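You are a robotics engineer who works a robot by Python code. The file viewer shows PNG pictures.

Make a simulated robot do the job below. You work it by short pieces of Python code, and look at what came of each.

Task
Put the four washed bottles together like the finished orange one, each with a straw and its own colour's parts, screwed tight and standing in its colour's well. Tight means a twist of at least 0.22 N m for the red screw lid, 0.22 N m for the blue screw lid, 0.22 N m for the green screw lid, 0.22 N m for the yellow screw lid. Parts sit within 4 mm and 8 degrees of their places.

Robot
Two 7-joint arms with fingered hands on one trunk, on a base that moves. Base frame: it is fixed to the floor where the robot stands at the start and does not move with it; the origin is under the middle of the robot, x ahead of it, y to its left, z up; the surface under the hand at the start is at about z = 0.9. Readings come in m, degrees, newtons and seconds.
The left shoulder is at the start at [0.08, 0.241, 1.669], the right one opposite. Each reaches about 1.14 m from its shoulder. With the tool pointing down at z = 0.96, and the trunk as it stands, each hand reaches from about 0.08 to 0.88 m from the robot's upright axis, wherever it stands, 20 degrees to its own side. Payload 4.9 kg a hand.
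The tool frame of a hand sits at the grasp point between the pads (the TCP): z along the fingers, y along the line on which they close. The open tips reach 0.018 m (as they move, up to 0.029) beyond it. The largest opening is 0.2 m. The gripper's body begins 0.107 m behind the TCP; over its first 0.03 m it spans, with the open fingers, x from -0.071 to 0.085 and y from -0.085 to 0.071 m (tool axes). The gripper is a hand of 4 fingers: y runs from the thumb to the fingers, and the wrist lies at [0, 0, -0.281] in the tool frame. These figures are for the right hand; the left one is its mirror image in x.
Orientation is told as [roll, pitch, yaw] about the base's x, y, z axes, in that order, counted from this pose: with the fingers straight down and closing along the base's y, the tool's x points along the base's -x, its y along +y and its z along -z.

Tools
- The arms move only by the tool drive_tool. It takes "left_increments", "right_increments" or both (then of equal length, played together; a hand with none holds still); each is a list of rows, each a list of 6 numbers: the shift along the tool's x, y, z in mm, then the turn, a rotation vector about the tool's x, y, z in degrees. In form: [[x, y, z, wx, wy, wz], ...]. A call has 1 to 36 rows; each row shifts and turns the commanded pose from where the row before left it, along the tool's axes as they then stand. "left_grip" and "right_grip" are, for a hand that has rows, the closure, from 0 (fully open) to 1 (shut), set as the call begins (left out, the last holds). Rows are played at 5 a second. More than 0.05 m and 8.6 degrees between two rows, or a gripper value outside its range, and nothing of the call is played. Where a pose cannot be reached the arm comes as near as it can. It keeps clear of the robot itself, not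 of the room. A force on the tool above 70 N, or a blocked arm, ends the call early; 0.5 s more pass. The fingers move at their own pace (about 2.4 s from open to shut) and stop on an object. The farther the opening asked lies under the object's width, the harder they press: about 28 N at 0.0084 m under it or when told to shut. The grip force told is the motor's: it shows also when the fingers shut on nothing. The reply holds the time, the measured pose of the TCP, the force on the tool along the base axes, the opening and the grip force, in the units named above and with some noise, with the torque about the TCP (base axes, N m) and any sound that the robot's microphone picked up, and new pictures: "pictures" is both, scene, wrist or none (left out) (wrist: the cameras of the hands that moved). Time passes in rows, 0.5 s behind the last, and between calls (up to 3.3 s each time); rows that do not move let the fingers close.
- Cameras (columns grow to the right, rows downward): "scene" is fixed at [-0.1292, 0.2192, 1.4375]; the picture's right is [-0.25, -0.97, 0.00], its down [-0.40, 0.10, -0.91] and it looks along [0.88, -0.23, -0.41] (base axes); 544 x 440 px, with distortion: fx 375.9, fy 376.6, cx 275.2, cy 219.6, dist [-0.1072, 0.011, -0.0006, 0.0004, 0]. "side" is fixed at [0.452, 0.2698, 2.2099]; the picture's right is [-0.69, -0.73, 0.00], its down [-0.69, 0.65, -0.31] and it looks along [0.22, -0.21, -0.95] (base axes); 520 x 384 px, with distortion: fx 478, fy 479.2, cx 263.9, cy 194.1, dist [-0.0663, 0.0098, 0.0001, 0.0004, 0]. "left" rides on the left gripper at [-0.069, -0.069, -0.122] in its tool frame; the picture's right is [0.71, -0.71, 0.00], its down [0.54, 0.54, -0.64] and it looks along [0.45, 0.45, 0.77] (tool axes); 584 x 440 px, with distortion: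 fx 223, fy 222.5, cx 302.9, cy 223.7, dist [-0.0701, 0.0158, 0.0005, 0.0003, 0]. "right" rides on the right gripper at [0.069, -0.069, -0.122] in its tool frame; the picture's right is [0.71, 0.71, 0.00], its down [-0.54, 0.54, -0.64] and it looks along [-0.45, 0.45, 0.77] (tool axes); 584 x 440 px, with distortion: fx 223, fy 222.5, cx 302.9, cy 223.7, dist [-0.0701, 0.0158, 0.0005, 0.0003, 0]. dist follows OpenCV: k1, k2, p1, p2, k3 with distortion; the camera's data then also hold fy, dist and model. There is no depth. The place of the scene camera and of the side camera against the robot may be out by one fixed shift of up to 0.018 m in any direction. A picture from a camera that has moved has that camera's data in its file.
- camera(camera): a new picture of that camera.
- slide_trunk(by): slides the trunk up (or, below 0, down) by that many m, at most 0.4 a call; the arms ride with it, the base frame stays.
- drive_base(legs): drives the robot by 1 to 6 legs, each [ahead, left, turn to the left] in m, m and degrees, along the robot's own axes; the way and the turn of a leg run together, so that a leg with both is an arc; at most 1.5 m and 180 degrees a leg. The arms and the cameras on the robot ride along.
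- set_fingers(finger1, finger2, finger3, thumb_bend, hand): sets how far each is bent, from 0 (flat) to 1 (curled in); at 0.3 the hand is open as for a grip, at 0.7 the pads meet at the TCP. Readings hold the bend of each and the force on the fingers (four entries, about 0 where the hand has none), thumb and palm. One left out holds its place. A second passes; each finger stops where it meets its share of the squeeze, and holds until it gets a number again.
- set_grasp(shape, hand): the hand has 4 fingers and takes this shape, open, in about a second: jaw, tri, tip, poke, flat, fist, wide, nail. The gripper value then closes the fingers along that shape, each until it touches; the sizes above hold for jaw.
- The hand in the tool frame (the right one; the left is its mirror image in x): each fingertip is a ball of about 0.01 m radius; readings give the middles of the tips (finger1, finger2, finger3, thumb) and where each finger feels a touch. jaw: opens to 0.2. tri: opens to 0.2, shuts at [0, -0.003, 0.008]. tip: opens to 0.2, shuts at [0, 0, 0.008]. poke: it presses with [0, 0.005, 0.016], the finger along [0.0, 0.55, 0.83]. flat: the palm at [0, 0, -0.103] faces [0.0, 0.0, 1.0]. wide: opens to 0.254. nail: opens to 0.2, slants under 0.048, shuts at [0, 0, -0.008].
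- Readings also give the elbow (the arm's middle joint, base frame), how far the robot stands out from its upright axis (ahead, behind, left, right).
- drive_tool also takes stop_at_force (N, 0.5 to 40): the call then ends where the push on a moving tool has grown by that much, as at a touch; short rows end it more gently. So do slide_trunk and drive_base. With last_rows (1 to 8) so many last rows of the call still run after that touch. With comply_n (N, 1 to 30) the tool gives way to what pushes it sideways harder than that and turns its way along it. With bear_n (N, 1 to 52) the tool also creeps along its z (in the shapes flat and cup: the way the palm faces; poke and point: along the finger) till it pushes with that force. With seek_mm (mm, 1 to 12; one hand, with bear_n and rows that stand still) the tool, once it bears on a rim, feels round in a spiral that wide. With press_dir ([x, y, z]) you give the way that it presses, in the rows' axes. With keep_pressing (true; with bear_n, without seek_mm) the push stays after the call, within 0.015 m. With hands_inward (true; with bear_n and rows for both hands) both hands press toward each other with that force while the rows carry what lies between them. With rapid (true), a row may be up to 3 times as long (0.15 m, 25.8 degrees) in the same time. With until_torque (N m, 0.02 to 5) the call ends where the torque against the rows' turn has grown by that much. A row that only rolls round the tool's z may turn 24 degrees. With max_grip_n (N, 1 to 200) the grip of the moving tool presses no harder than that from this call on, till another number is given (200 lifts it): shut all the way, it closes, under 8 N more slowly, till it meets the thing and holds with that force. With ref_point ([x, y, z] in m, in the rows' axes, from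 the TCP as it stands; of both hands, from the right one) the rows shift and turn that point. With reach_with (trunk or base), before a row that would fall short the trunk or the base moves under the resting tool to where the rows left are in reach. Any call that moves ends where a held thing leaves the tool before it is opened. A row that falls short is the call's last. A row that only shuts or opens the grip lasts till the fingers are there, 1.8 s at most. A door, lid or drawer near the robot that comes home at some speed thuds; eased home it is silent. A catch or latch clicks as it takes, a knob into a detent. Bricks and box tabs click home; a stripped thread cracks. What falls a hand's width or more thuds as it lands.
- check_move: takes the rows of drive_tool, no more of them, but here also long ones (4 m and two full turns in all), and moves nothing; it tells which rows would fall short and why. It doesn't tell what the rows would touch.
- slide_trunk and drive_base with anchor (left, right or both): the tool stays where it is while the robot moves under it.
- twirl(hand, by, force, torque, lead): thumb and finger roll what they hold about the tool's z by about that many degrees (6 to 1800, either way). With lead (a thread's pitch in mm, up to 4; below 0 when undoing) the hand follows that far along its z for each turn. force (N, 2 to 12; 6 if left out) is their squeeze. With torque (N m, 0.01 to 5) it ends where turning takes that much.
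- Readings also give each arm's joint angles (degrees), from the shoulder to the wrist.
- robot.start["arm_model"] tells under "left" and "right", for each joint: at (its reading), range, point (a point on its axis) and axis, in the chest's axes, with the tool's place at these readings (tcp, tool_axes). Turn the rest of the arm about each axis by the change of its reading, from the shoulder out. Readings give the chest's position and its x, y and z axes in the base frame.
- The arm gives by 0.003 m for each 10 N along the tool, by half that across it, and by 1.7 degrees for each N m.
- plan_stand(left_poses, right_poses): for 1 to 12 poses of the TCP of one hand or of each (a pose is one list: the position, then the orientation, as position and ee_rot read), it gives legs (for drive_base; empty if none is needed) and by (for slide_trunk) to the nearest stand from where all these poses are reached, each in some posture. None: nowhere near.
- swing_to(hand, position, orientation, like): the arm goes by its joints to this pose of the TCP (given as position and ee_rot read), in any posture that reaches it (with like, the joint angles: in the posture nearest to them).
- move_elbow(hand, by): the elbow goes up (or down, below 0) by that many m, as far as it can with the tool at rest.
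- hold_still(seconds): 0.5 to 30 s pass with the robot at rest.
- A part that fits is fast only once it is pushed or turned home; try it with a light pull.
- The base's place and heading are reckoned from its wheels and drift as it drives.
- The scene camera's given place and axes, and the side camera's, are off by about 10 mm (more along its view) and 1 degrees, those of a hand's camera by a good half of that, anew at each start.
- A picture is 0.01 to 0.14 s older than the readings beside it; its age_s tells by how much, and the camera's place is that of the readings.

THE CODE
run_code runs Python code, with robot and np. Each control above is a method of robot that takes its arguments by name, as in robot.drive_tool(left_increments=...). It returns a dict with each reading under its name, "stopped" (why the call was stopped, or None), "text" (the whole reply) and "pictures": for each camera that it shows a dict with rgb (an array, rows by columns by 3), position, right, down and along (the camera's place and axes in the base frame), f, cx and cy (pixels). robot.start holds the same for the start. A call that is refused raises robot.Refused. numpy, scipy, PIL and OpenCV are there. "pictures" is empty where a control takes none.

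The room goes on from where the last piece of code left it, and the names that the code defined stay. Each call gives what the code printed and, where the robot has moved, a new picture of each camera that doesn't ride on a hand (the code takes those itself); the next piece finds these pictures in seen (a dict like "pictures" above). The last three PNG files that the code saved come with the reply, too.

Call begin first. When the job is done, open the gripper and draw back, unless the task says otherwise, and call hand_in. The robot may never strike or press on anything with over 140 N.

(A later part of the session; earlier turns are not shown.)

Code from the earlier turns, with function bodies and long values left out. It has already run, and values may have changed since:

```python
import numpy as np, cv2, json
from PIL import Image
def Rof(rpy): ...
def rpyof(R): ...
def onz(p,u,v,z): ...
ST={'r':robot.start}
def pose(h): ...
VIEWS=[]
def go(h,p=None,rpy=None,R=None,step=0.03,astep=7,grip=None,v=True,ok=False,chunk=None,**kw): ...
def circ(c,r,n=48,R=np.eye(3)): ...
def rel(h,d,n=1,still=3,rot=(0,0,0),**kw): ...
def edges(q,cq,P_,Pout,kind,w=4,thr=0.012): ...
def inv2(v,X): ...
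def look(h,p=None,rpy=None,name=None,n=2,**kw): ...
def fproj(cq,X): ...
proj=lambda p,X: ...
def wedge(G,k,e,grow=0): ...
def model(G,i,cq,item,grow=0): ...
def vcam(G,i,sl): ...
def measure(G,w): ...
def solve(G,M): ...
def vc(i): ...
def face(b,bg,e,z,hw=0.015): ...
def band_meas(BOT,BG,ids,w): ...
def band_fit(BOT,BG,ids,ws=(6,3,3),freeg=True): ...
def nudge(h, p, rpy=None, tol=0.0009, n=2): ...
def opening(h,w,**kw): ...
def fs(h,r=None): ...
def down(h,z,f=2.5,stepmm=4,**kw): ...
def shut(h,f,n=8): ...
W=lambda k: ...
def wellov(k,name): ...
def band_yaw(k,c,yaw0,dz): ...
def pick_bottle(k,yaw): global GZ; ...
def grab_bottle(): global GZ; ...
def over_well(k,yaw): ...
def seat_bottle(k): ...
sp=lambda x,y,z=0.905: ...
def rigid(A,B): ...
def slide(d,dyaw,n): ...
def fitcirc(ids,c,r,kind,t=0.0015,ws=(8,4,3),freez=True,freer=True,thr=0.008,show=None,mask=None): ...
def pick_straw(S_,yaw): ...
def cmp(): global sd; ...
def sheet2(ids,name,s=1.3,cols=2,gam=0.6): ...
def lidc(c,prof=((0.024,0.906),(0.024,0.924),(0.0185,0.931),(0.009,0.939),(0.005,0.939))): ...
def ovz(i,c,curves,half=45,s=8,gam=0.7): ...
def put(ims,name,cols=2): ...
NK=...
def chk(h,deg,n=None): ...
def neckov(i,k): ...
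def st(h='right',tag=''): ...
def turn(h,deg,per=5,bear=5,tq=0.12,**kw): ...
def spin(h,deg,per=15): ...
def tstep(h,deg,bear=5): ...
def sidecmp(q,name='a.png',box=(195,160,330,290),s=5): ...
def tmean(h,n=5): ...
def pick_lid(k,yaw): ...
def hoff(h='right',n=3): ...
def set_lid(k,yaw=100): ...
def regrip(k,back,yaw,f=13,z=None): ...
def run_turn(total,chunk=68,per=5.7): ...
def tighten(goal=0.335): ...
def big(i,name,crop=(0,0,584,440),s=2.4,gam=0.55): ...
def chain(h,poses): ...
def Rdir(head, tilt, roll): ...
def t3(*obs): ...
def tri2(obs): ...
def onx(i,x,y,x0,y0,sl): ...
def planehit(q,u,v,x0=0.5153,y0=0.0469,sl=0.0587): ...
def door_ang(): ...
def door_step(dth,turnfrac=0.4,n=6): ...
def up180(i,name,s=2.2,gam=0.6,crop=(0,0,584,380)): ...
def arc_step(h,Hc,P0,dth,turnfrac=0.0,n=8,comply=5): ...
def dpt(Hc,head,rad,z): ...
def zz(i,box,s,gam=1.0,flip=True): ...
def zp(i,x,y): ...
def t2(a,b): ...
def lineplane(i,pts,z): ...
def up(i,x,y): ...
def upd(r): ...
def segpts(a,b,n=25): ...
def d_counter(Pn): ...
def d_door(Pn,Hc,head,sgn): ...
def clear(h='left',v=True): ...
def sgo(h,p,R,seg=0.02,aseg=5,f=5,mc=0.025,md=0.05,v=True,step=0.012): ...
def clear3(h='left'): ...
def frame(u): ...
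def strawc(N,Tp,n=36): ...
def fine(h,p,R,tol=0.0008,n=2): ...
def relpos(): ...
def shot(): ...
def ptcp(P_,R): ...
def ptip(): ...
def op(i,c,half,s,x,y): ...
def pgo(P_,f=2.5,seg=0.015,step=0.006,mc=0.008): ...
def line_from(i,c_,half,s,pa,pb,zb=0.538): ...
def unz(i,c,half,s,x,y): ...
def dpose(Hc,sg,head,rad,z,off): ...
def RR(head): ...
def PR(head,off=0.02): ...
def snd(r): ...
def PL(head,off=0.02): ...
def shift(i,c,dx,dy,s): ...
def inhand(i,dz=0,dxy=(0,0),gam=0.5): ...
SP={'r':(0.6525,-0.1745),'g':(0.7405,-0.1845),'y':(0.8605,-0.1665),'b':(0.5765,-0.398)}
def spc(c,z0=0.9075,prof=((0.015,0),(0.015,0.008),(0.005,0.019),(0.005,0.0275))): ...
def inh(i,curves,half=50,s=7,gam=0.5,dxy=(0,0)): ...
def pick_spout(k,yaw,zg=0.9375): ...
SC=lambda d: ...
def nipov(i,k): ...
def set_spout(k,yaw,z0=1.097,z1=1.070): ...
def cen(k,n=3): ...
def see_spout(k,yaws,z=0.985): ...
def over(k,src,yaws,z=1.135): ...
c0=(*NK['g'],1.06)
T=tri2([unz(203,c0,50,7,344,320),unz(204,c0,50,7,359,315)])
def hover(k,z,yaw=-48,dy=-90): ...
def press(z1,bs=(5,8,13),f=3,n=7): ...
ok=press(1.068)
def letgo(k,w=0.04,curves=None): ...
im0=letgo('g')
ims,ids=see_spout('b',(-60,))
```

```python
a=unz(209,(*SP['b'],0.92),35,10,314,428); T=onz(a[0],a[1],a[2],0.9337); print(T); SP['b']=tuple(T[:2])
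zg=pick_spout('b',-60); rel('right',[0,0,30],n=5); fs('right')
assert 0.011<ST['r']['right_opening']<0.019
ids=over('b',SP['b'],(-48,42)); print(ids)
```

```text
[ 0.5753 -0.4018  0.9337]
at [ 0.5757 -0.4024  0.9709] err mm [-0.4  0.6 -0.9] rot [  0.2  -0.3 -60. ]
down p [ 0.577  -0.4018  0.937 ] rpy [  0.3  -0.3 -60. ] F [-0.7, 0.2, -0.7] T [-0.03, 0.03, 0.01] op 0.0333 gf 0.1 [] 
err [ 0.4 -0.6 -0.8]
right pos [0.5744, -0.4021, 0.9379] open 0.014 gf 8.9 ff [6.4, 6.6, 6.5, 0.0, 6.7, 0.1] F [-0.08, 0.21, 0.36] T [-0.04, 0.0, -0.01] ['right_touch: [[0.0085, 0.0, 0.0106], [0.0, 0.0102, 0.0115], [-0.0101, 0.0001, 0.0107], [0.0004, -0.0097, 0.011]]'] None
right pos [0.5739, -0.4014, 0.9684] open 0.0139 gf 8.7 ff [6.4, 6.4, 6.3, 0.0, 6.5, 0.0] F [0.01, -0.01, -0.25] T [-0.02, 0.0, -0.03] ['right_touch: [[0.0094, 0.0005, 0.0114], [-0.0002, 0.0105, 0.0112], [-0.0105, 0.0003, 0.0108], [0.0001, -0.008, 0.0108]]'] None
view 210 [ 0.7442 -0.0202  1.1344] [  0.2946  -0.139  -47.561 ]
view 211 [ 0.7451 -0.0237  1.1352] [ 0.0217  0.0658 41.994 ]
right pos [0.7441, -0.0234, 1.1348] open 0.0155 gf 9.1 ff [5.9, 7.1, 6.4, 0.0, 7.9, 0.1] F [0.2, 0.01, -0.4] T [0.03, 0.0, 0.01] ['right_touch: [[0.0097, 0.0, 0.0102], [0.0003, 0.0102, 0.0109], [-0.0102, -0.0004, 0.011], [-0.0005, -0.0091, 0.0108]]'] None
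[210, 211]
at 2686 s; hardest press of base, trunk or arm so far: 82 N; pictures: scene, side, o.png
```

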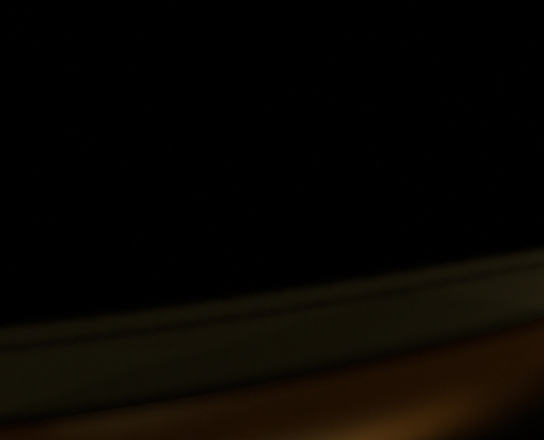

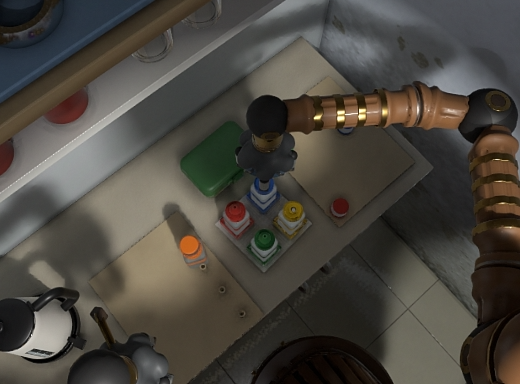

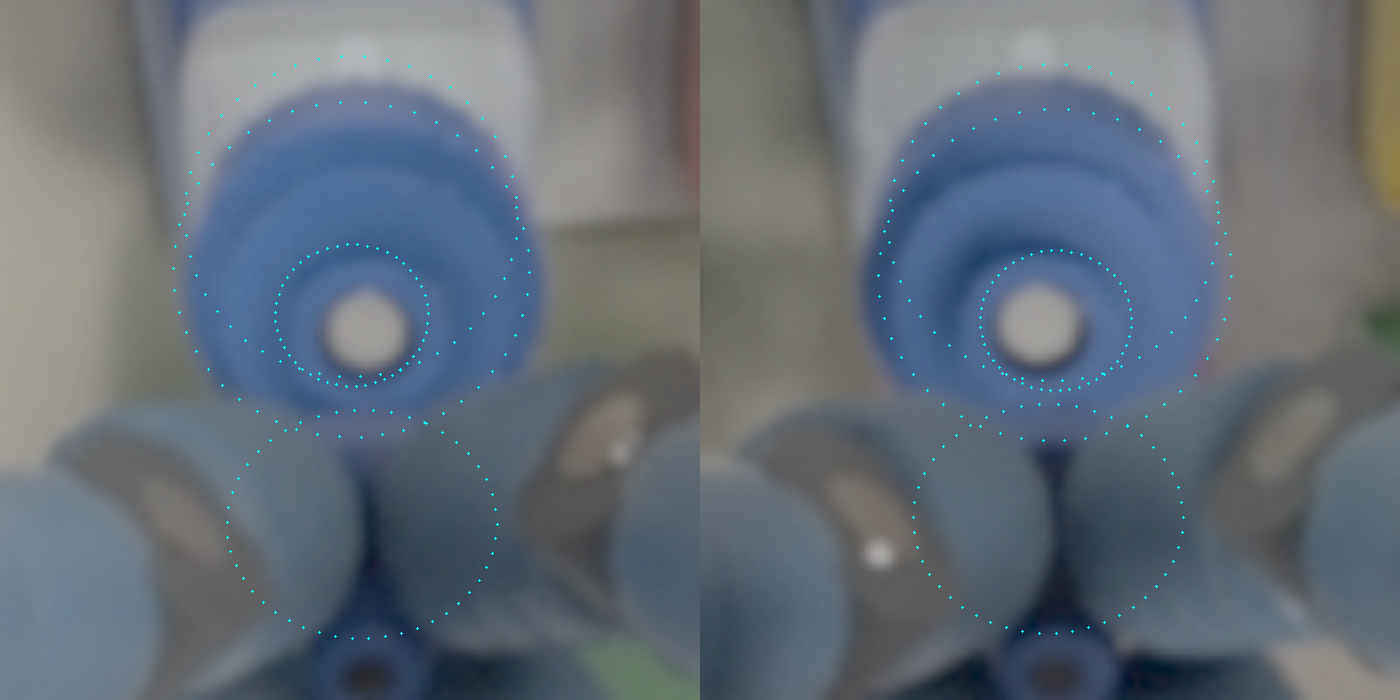

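```python
c0=(*NK['b'],1.06)
T=tri2([unz(210,c0,50,7,366,329),unz(211,c0,50,7,339,325)]); print(T); NK['b']=T[:2].copy()
hover('b',1.088,yaw=42,dy=90)
```

```text
[ 0.7459 -0.0206  1.0476]
off [0.  1.8 0. ]
at [ 0.7471 -0.0212  1.0883] err mm [ 0.1 -0.8 -0.3] rot [-0.  -0.5 41.9]
view 212 [ 0.7464 -0.0206  1.0886] [ 0.0042 -0.4724 41.9621]
view 213 [ 0.7477 -0.0222  1.0881] [  0.3673  -0.0462 -47.9492]
right pos [0.7471, -0.0218, 1.087] open 0.0148 gf 8.6 ff [5.4, 6.5, 6.2, 0.0, 6.3, 0.1] F [0.06, 0.09, -0.08] T [-0.01, -0.01, -0.01] ['right_touch: [[0.0086, 0.0005, 0.0107], [0.0001, 0.0099, 0.0114], [-0.0093, 0.0005, 0.0108], [0.0003, -0.0095, 0.011]]'] None
at 2696 s; hardest press of base, trunk or arm so far: 82 N; pictures: scene, side, o.png
```

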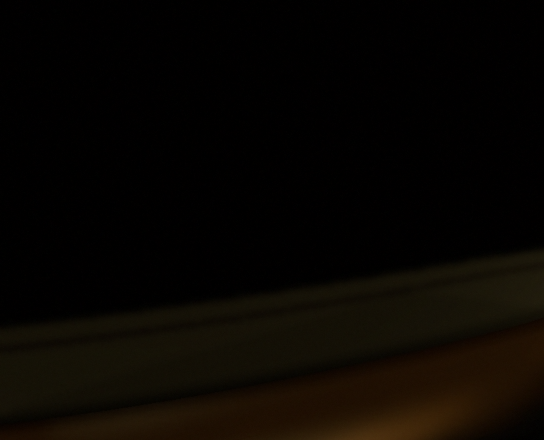

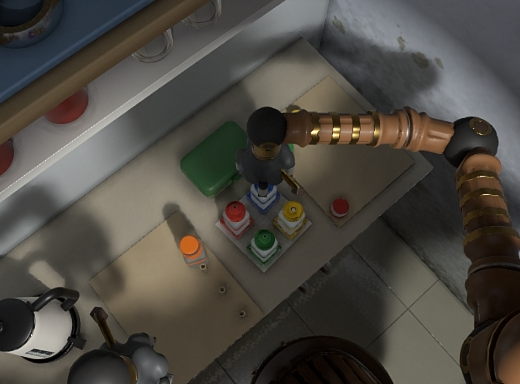

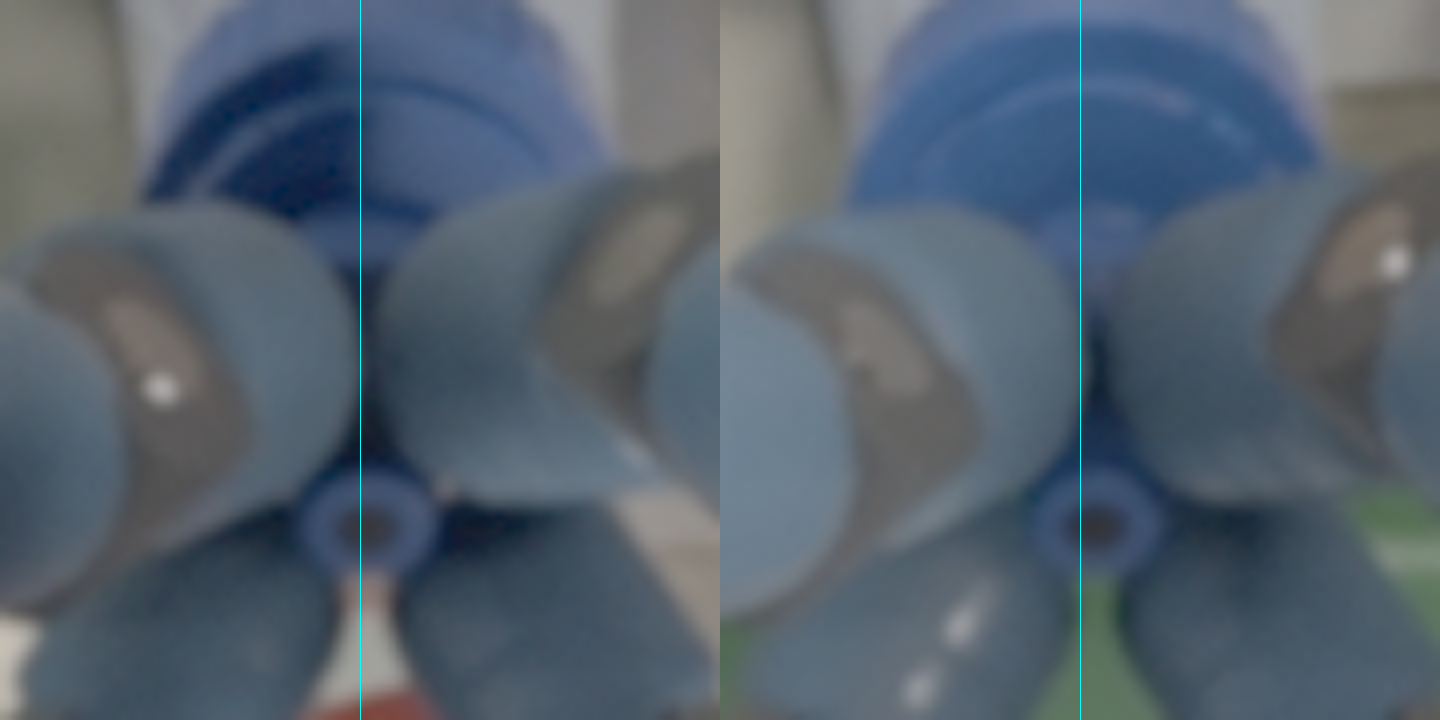

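```python
rel('right',[-2,0,0],still=2)
ok=press(1.068); put([cen('b')],'o.png',1); print(ok)
```

```text
touch p [ 0.7465 -0.0224  1.0758] rpy [  0.3   0.  -48. ] F [0.1, 0.0, 0.6] T [-0.04, 0.03, 0.01] op 0.0162 gf 8.7 ['heard: snap'] stopped in row 10 (right hand): the force on the tool changed by as much as was asked; the commanded pose now 
bear5 p [ 0.7464 -0.0222  1.0757] rpy [  0.3  -0.1 -48. ] F [-0.2, 0.3, 6.0] T [0.02, 0.01, 0.01] op 0.0155 gf 9.7 [] 
bear8 p [ 0.7462 -0.022   1.0756] rpy [  0.4  -0.2 -48. ] F [1.2, 0.0, 7.4] T [-0.06, 0.01, -0.04] op 0.0156 gf 9.3 [] 
bear13 p [ 0.7448 -0.0219  1.075 ] rpy [  0.4  -0.3 -48. ] F [-0.7, -0.4, 13.8] T [-0.02, 0.01, -0.01] op 0.0159 gf 8.6 [] 
right pos [0.7448, -0.0219, 1.075] open 0.0159 gf 8.6 ff [9.0, 9.1, 8.9, 0.0, 10.9, 0.1] F [0.22, -0.83, 12.06] T [-0.02, 0.01, -0.01] ['right_touch: [[0.0091, -0.0008, 0.0103], [0.0004, 0.0094, 0.0117], [-0.0097, -0.0002, 0.0104], [0.0001, -0.0108, 0.0088]]'] None
view 214 [ 0.7456 -0.0217  1.076 ] [  0.2654  -0.1351 -48.0196]
True
at 2705 s; hardest press of base, trunk or arm so far: 82 N; pictures: scene, side, o.png
```

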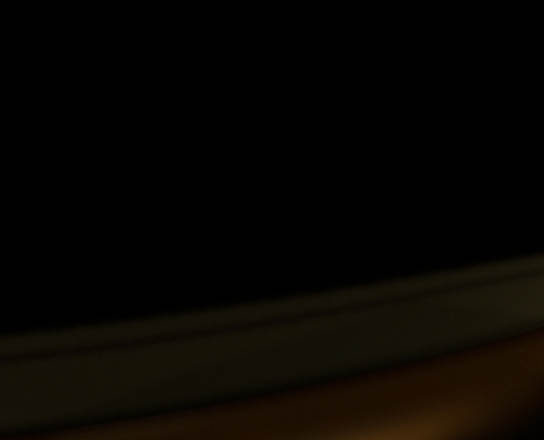

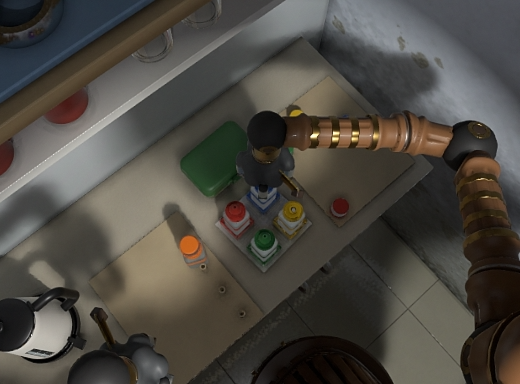

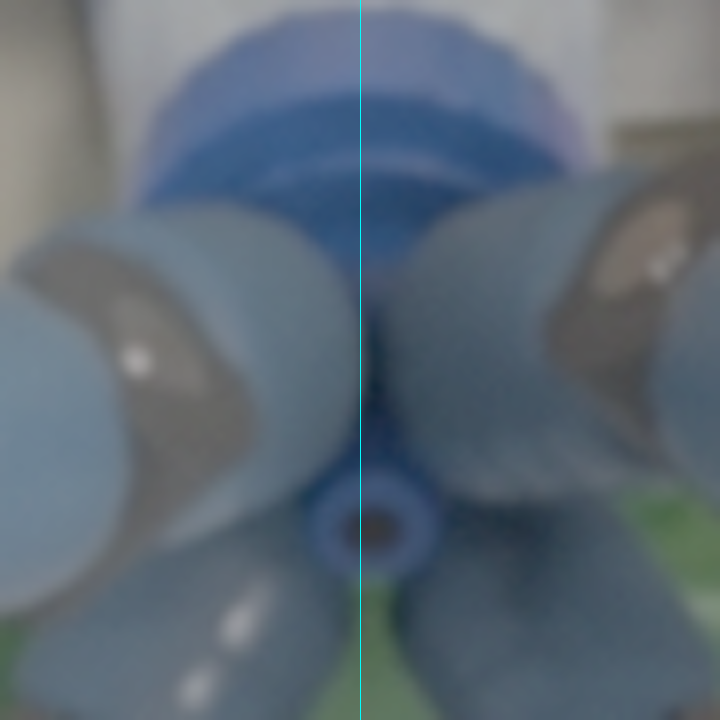

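```python
NK['b']=np.array([0.7455,-0.0215])
im0=letgo('b')
CP={'r':(0.5715,-0.155),'g':(0.8045,-0.168),'b':(0.736,-0.359),'y':(0.850,-0.2635)}
def capc(c,z0=0.9075): return [circ((*c,z0),0.0245),circ((*c,z0+0.035),0.0222)]
opening('right',0.06)
go('right',(*NK['b'],1.15),(0,0,0),v=False)
go('right',(*CP['g'],1.15),(0,0,37),v=False)
q=look('right',(*CP['g'],1.03),(0,0,37),n=4); i=len(VIEWS)-1
def fing(c,yaw,w,zt):
    out=[]
    for a in np.radians(yaw+np.arange(4)*90):
        d=np.array([np.cos(a),np.sin(a),0]); n=np.array([-d[1],d[0],0]); P0=np.array([*c,0.0]); rt=w/2+0.01
        out.append(circ(P0+d*rt+[0,0,zt],0.012)[::2])
        out.append(circ(P0+d*(rt+0.017)+[0,0,zt+0.016],0.013)[::2]); out.append(circ(P0+d*(rt+0.034)+[0,0,zt+0.048],0.014)[::2])
    return out
im=ovz(i,(*CP['g'],0.93),capc(CP['g'])+fing(CP['g'],37,0.06,0.93),130,4,0.6)
Image.fromarray(im).save('o.png'); Image.fromarray(im0).save('o2.png'); print(i)
```

```text
view 215 [ 0.7458 -0.0214  1.1319] [  0.3076  -0.0198 -47.9868]
view 216 [ 0.8071 -0.166   1.0295] [ 0.0976 -0.1898 36.9578]
216
at 2720 s; hardest press of base, trunk or arm so far: 82 N; pictures: scene, side, o.png, o2.png
```

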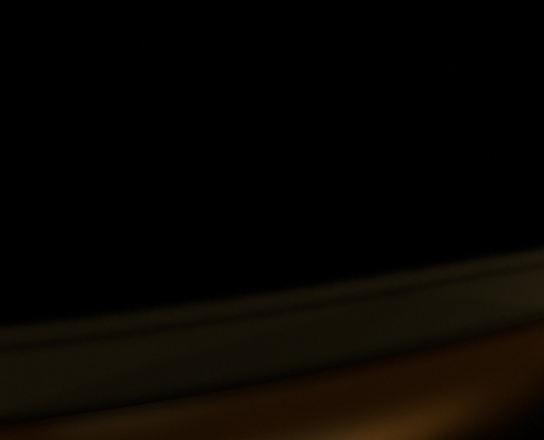

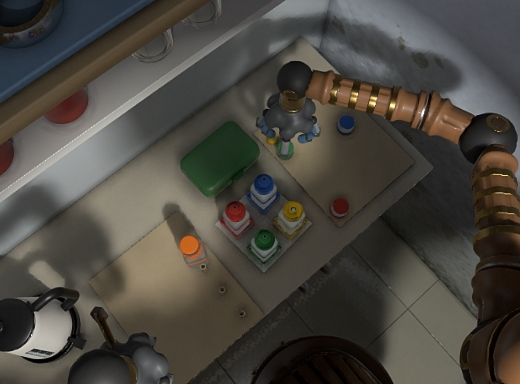

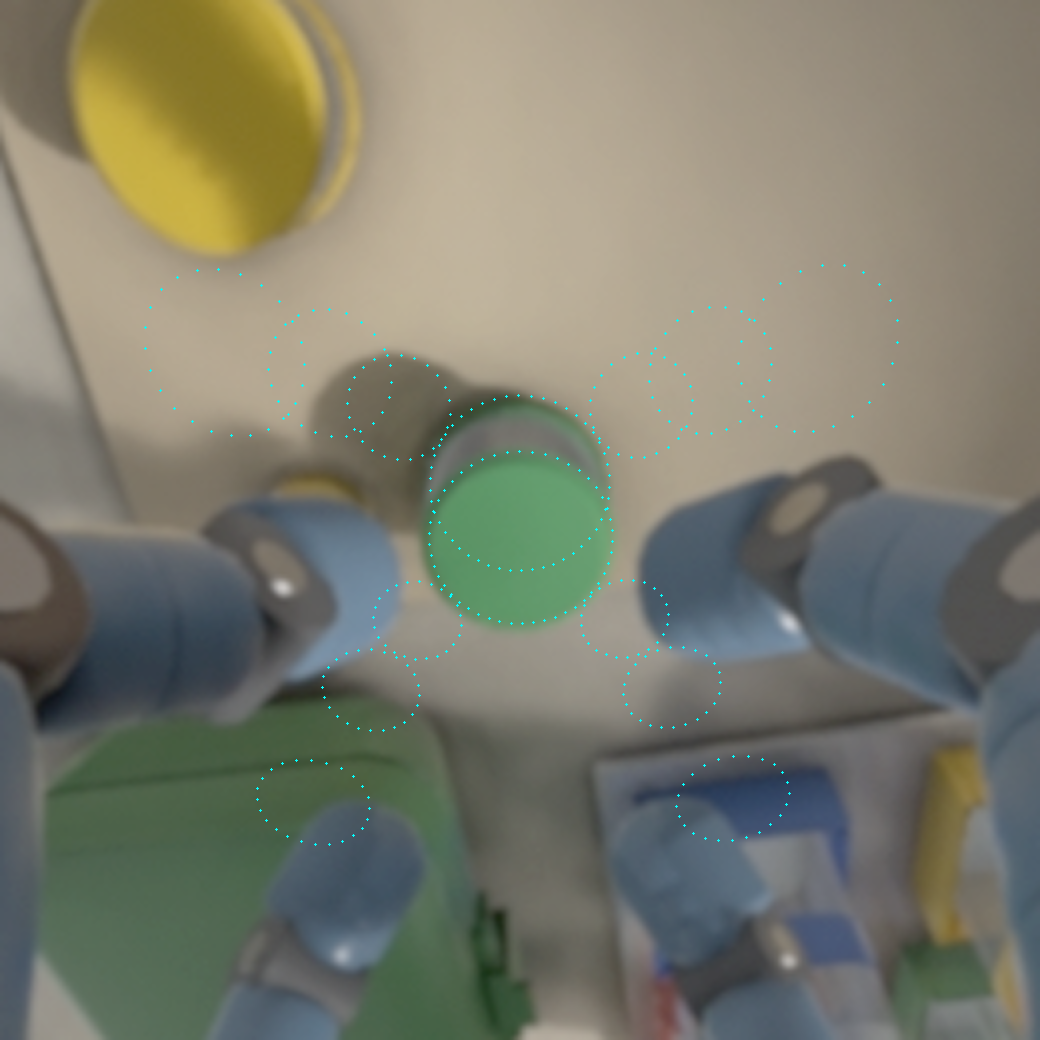

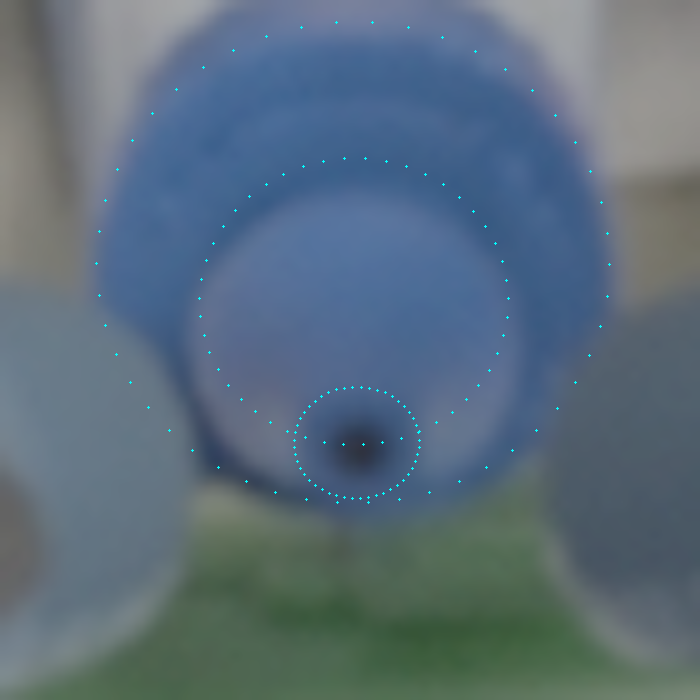

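```python
c0=(*CP['g'],0.93)
for nm,(x,y),zs in (('foot',(330,697),(0.900,)),('seam',(300,763),(0.94,0.95,0.96)),('seam2',(120,783),(0.94,0.95,0.96)),('topedge',(200,838),(0.97,0.978)),('ysp',(318,478),(0.9075,))):
    a=unz(216,c0,130,4,x,y); print(nm,[np.round(onz(*a,z),4) for z in zs])
print(shift(216,(*CP['g'],0.9425),-3,5,4))
```

```text
foot [array([ 0.8772, -0.1045,  0.9   ])]
seam [array([ 0.8788, -0.1086,  0.94  ]), array([ 0.8747, -0.116 ,  0.95  ]), array([ 0.8705, -0.1233,  0.96  ])]
seam2 [array([ 0.9353, -0.1096,  0.94  ]), array([ 0.9284, -0.1169,  0.95  ]), array([ 0.9215, -0.1242,  0.96  ])]
topedge [array([ 0.9012, -0.1098,  0.97  ]), array([ 0.8963, -0.1167,  0.978 ])]
ysp [array([ 0.8581, -0.1792,  0.9075])]
[ 0.8054 -0.1668]
at 2720 s; hardest press of base, trunk or arm so far: 82 N; pictures: none, as the robot has not moved
```

```python
CP['g']=(0.8052,-0.1672)
def pick_cap(k,yaw,zg=0.937):
    h='right'; c=CP[k]
    opening(h,0.056,max_grip_n=200)
    go(h,(*c,0.978),(0,0,yaw),v=False); nudge(h,(*c,0.978),(0,0,yaw),tol=0.0007)
    r=down(h,zg,f=2,stepmm=3); st(h,'down'); assert not r['stopped']
    fine(h,(*c,zg),None,tol=0.001,n=1)
    shut(h,10); z=pose(h)[0][2]
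    rel(h,[0,0,40],n=6); fs(h); return z
zg=pick_cap('g',35); print(zg)
q=look('right',n=3); i=len(VIEWS)-1
put([inh(i,[(0.0245,zg-0.9075),(0.0222,zg-0.9425)],60,7)],'o.png',1)
```

```text
at [ 0.8057 -0.1669  0.9782] err mm [-0.5 -0.3 -0.2] rot [-0.   0.3 34.8]
down p [ 0.8039 -0.1674  0.9366] rpy [-0.   0.3 34.8] F [0.7, -0.1, -0.3] T [0.02, 0.01, 0.01] op 0.056 gf 0.1 [] 
err [ 1. -1.  1.]
right pos [0.8042, -0.1662, 0.9359] open 0.0434 gf 10.0 ff [9.6, 8.2, 9.6, 0.0, 8.1, 0.1] F [0.0, -0.01, -0.21] T [-0.01, 0.0, -0.02] ['right_touch: [[0.0232, 0.0004, 0.008], [-0.0008, 0.0224, 0.0079], [-0.0228, -0.0017, 0.008], [0.0015, -0.0244, 0.0071]]'] None
right pos [0.8057, -0.1669, 0.9762] open 0.0429 gf 10.1 ff [9.6, 7.7, 9.3, 0.0, 8.9, 0.1] F [-0.05, 0.29, -0.03] T [-0.03, 0.03, -0.02] ['right_touch: [[0.0228, 0.0004, 0.0084], [-0.0019, 0.0222, 0.0082], [-0.0225, -0.0021, 0.0075], [0.0006, -0.0236, 0.0067]]'] None
0.9359
view 217 [ 0.8074 -0.1667  0.9775] [-0.022   0.1843 34.8234]
at 2735 s; hardest press of base, trunk or arm so far: 82 N; pictures: scene, side, o.png
```

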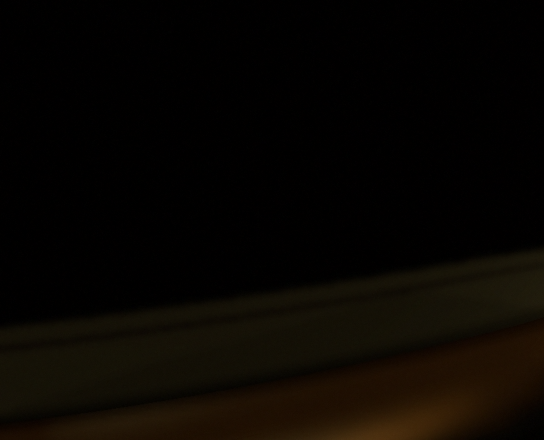

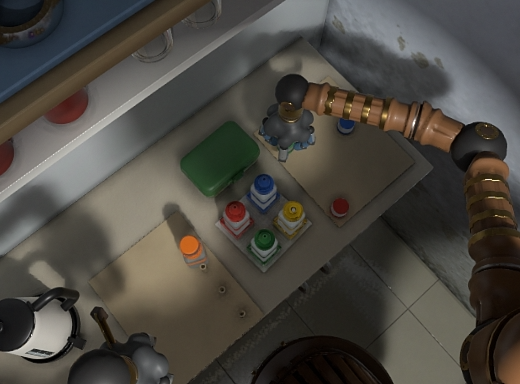

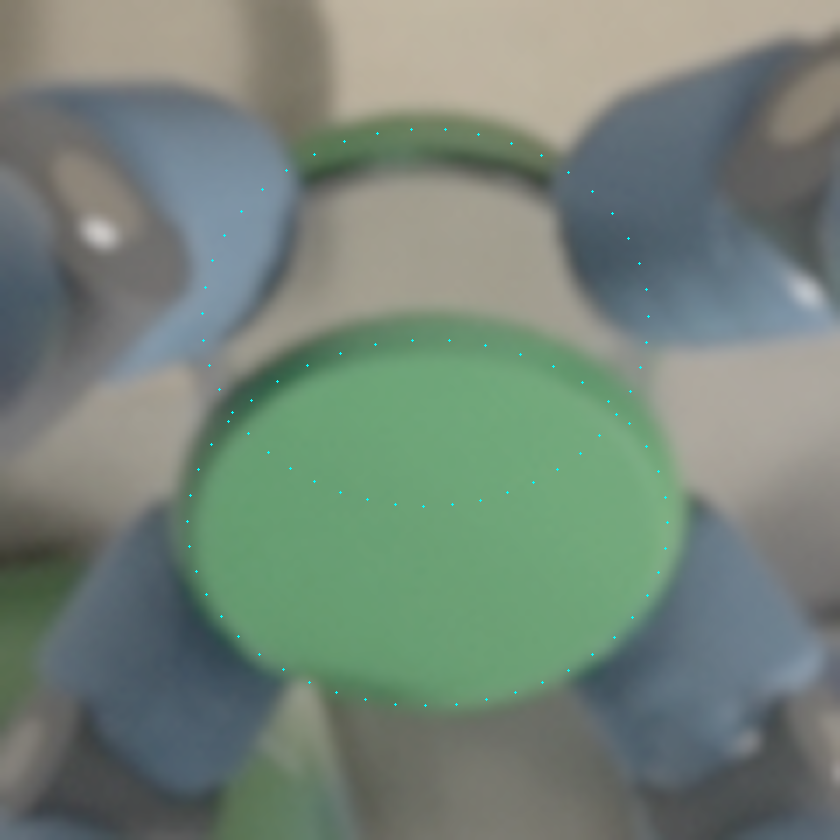

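```python
def cenc(k,n=3):
    q=look('right',n=n); i=len(VIEWS)-1
    im=ovz(i,q['tcp']+np.array([0,0,-0.025]),[circ((*NK[k],1.018),0.0255)],52,7,0.5); im[:,364]=(0,255,255); return im
def hoverc(k,src,z=1.081,yaw=-48,dy=-90):
    h='right'; y0=rpyof(pose(h)[1])[2]
    go(h,(*src,1.15),(0,0,y0),v=False); go(h,(*NK[k],1.15),(0,0,yaw),v=False)
    o=hoff(); print('off',np.round(o*1000,1))
    c=NK[k]-(Rof((0,0,yaw))@o)[:2]*0.6
    go(h,(*c,1.112),(0,0,yaw),v=False); nudge(h,(*c,1.112),(0,0,yaw),tol=0.001,n=1)
    r=down(h,z,f=2.5,stepmm=3); assert not r['stopped']
    nudge(h,(*c,z),(0,0,yaw),tol=0.0007)
    ims=[cenc(k)]; spin(h,dy); ims.append(cenc(k)); put(ims,'o.png',2); fs(h)
hoverc('g',CP['g'])
```

```text
off [ 0.1 -1.6  0. ]
at [0.6406 0.0795 1.1116] err mm [-1.1  0.1  0.4] rot [  0.1  -0.1 -48. ]
at [0.639  0.0787 1.081 ] err mm [0.5 0.9 0. ] rot [  0.   -0.1 -48.4]
view 218 [0.6391 0.078  1.0803] [  0.0174  -0.0914 -48.3549]
view 219 [0.6381 0.0792 1.0809] [ 0.1035 -0.0316 41.5036]
right pos [0.6389, 0.079, 1.0815] open 0.0438 gf 10.0 ff [9.2, 7.7, 10.7, 0.1, 9.3, 0.1] F [0.09, 0.28, -0.01] T [0.0, -0.03, -0.04] ['right_touch: [[0.0225, -0.0006, 0.0081], [-0.0005, 0.0226, 0.0069], [-0.0229, -0.0018, 0.0079], [0.0013, -0.0246, 0.0075]]'] None
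at 2756 s; hardest press of base, trunk or arm so far: 82 N; pictures: scene, side, o.png
```

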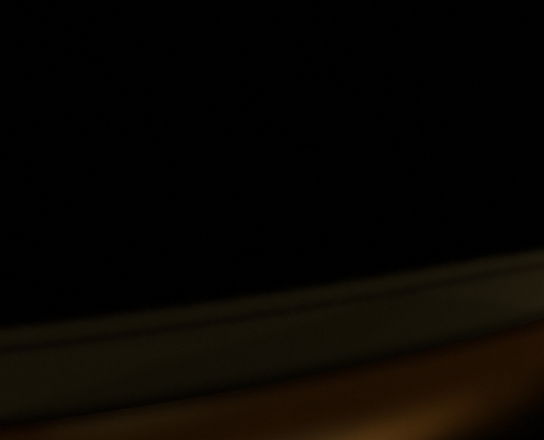

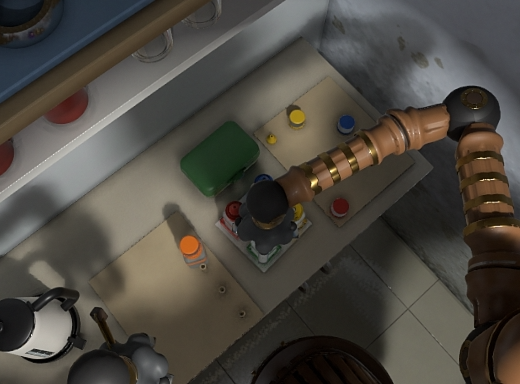

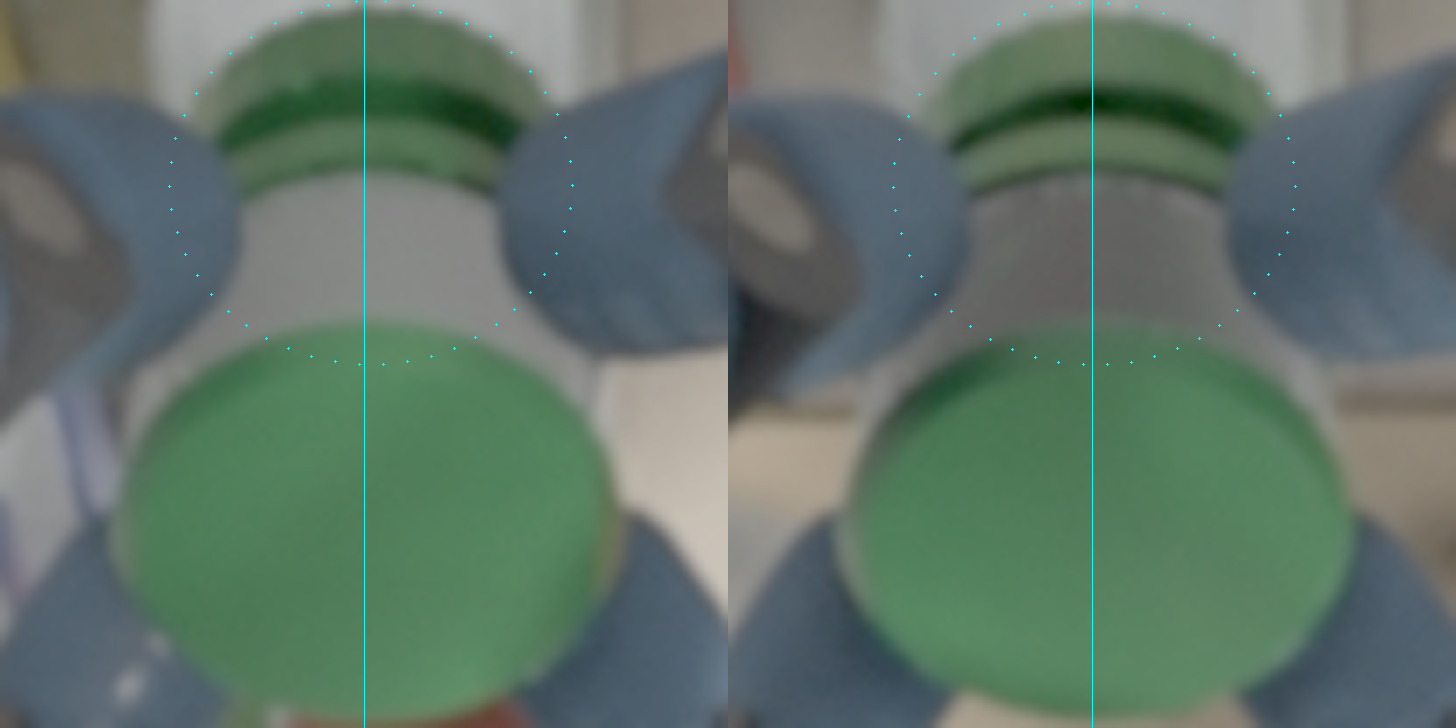

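```python
ok=press(1.060); put([cenc('g')],'o.png',1); print(ok)
```

```text
touch p [0.6387 0.0783 1.0738] rpy [ 0.   0.  41.7] F [0.2, -0.3, 0.1] T [-0.02, 0.0, 0.02] op 0.0439 gf 9.8 [] stopped in row 8 (right hand): the force on the tool changed by as much as was asked; the commanded pose now l
bear5 p [0.6403 0.078  1.073 ] rpy [ 0.1  0.  41.7] F [-0.4, 0.1, 4.4] T [0.07, 0.07, -0.01] op 0.0439 gf 10.0 [] 
bear8 p [0.6384 0.0791 1.0728] rpy [ 0.3 -0.2 41.6] F [-0.2, -0.3, 9.2] T [0.15, 0.12, 0.02] op 0.0439 gf 9.9 [] 
right pos [0.6384, 0.0791, 1.0728] open 0.0439 gf 9.9 ff [11.6, 8.5, 11.5, 0.0, 9.6, 0.0] F [-0.21, -0.51, 7.1] T [0.15, 0.12, 0.02] ['right_touch: [[0.023, 0.0003, 0.0079], [-0.0017, 0.0223, 0.0077], [-0.0229, -0.0021, 0.0074], [0.001, -0.0235, 0.0067]]'] None
view 220 [0.6388 0.0784 1.0723] [ 0.3249 -0.0288 41.582 ]
False
at 2762 s; hardest press of base, trunk or arm so far: 82 N; pictures: scene, side, o.png
```

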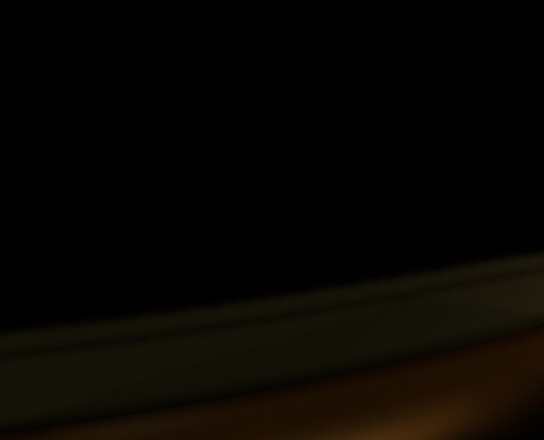

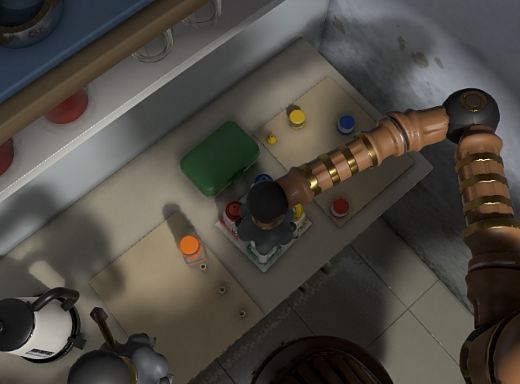

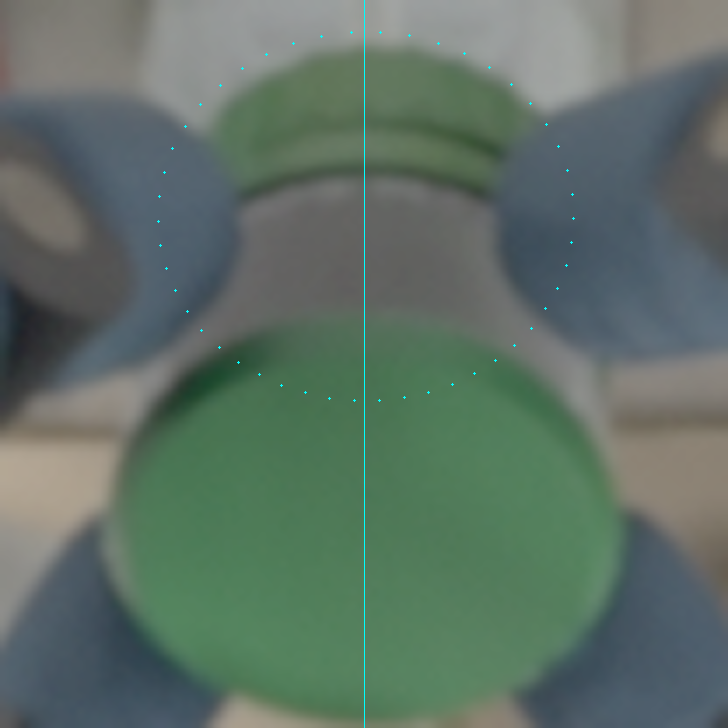

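```python
rel('right',[0,0,4],still=1); rel('right',[-1.2,1.0,0],still=2); st('right')
ok=press(1.060); put([cenc('g')],'o.png',1); print(ok)
```

```text
p [0.6379 0.0784 1.075 ] rpy [ 0.1  0.  41.5] F [0.6, 0.0, 0.8] T [0.02, -0.02, 0.01] op 0.0434 gf 9.8 [] 
touch p [0.6379 0.0789 1.0719] rpy [ 0.1  0.  41.6] F [0.8, 0.8, -0.9] T [-0.03, -0.01, 0.01] op 0.0434 gf 9.5 [] stopped in row 3 (right hand): the force on the tool changed by as much as was asked; the commanded pose now l
bear5 p [0.6389 0.0797 1.07  ] rpy [ 0.1  0.  41.6] F [-0.7, -0.8, 5.1] T [0.01, 0.05, -0.01] op 0.0429 gf 9.7 [] 
bear8 p [0.6388 0.0799 1.0696] rpy [ 0.   0.  41.6] F [-0.9, -1.8, 10.9] T [-0.02, 0.02, 0.04] op 0.0433 gf 9.6 [] 
right pos [0.6388, 0.0799, 1.0696] open 0.0433 gf 9.6 ff [10.6, 8.4, 10.0, 0.0, 10.7, 0.0] F [0.32, -1.32, 6.92] T [-0.02, 0.02, 0.04] ['right_touch: [[0.023, 0.0, 0.0081], [-0.0011, 0.0204, 0.0082], [-0.0234, -0.0023, 0.008], [0.0007, -0.0239, 0.0065]]'] None
view 221 [0.638  0.0804 1.0697] [ 0.0398  0.0014 41.5497]
False
at 2768 s; hardest press of base, trunk or arm so far: 82 N; pictures: scene, side, o.png
```

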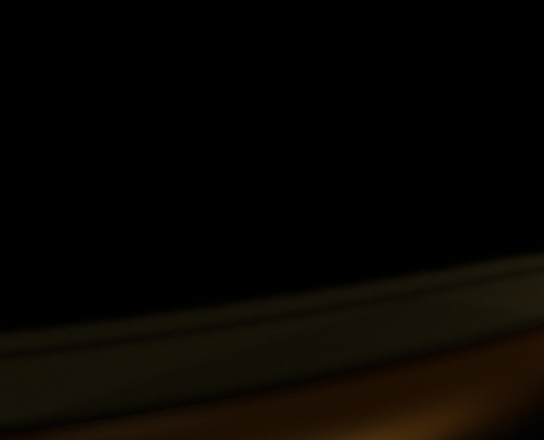

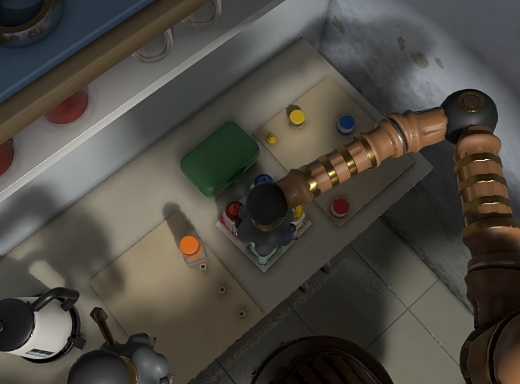

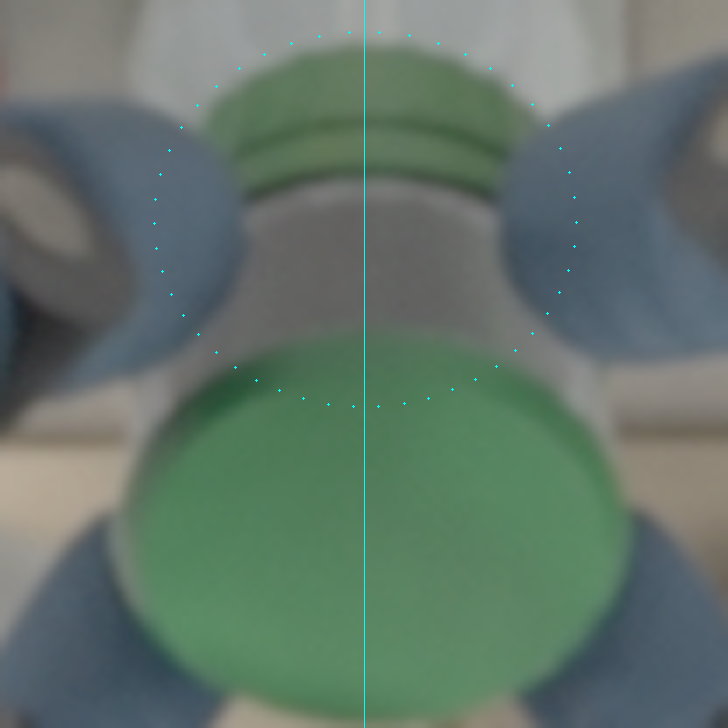

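```python
for b in (12,16,20):
    r=upd(robot.drive_tool(right_increments=[[0]*6]*7,bear_n=b,max_grip_n=16)); st('right','bear%d'%b)
    if snd(r): break
fs('right'); put([cenc('g')],'o.png',1)
```

```text
bear12 p [0.6374 0.0811 1.0688] rpy [-0.1  0.  41.6] F [-1.5, 0.6, 11.5] T [-0.07, 0.0, 0.02] op 0.0434 gf 16.2 ['heard: snap'] 
right pos [0.6374, 0.0811, 1.0688] open 0.0434 gf 16.2 ff [15.5, 14.9, 15.7, 0.1, 15.2, 0.0] F [-0.76, -0.05, 11.11] T [-0.07, 0.0, 0.02] ['right_touch: [[0.0221, 0.0002, 0.0074], [-0.0007, 0.0225, 0.0081], [-0.0228, -0.0016, 0.0083], [0.0011, -0.0245, 0.0066]]', 'heard: snap'] None
view 222 [0.6379 0.0805 1.0693] [-0.0137 -0.0495 41.601 ]
at 2771 s; hardest press of base, trunk or arm so far: 82 N; pictures: scene, side, o.png
```

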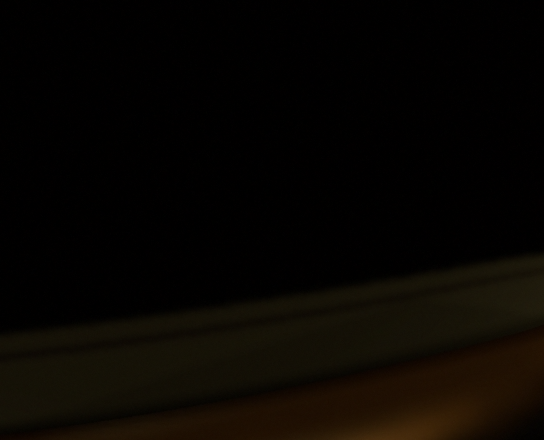

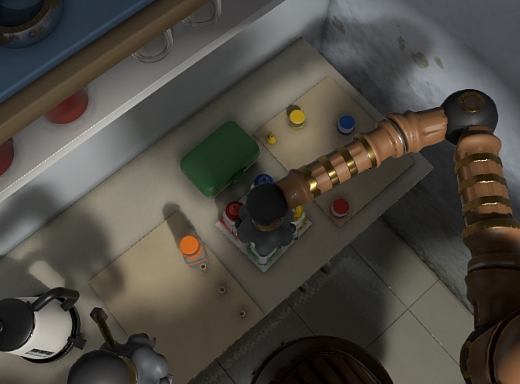

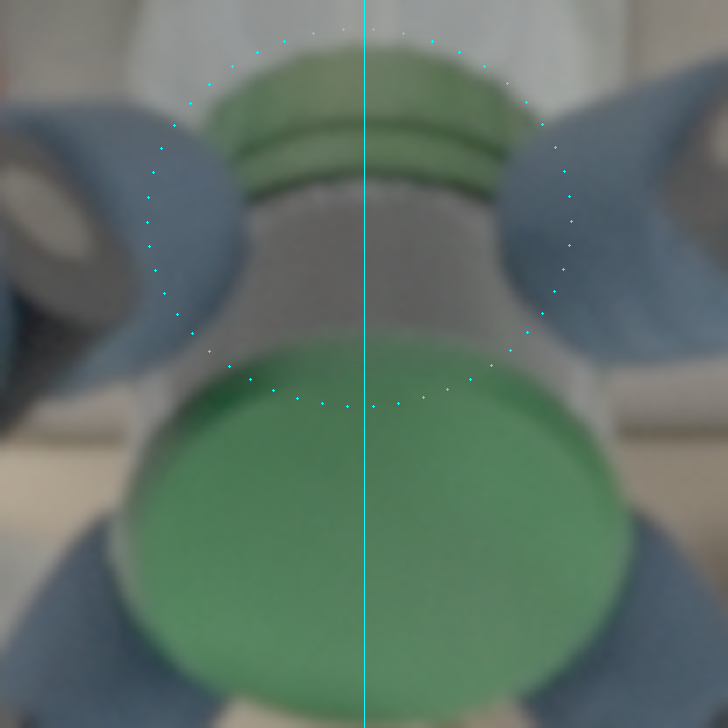

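```python
r=upd(robot.drive_tool(right_increments=[[0]*6]*7,bear_n=17)); st('right','bear17')
capon=lambda k:[circ((*NK[k],1.018),0.0255),circ((*NK[k],1.0745),0.0222)]
def letgoc(k):
    rel('right',[0,0,3],still=1,) if False else upd(robot.drive_tool(right_increments=[[0]*6]*4,bear_n=2))
    opening('right',0.06,max_grip_n=200); rel('right',[0,0,70],n=5)
    q=look('right',n=3); i=len(VIEWS)-1
    return ovz(i,(*NK[k],1.055),capon(k),50,7,0.5)
im0=letgoc('g')
go('right',(0.76,-0.12,1.14),(0,0,44),v=False); opening('right',0.04)
go('right',(*SP['y'],1.10),(0,0,44),v=False)
ims,ids=see_spout('y',(44,),z=1.0); print(ids); clear('right')
put(ims+[im0],'o.png',2)
```

```text
bear17 p [0.6375 0.081  1.0683] rpy [-0.1 -0.1 41.6] F [-0.2, -0.4, 16.3] T [-0.06, -0.03, 0.03] op 0.0437 gf 16.1 [] 
view 223 [0.6378 0.0795 1.1379] [ 0.0165 -0.1053 42.0027]
view 224 [ 0.8596 -0.1662  1.001 ] [-0.1911 -0.2997 43.7387]
[224]
clear {'ctr': (0.131, 'hand'), 'dL': (0.348, 'hand'), 'dR': (0.321, 'hand')} elb [ 0.4716 -0.3059  1.3805] q [54.6, 77.9, -100.1, 77.4, 79.8, -77.2, -108.1]
at 2786 s; hardest press of base, trunk or arm so far: 82 N; pictures: scene, side, o.png
```

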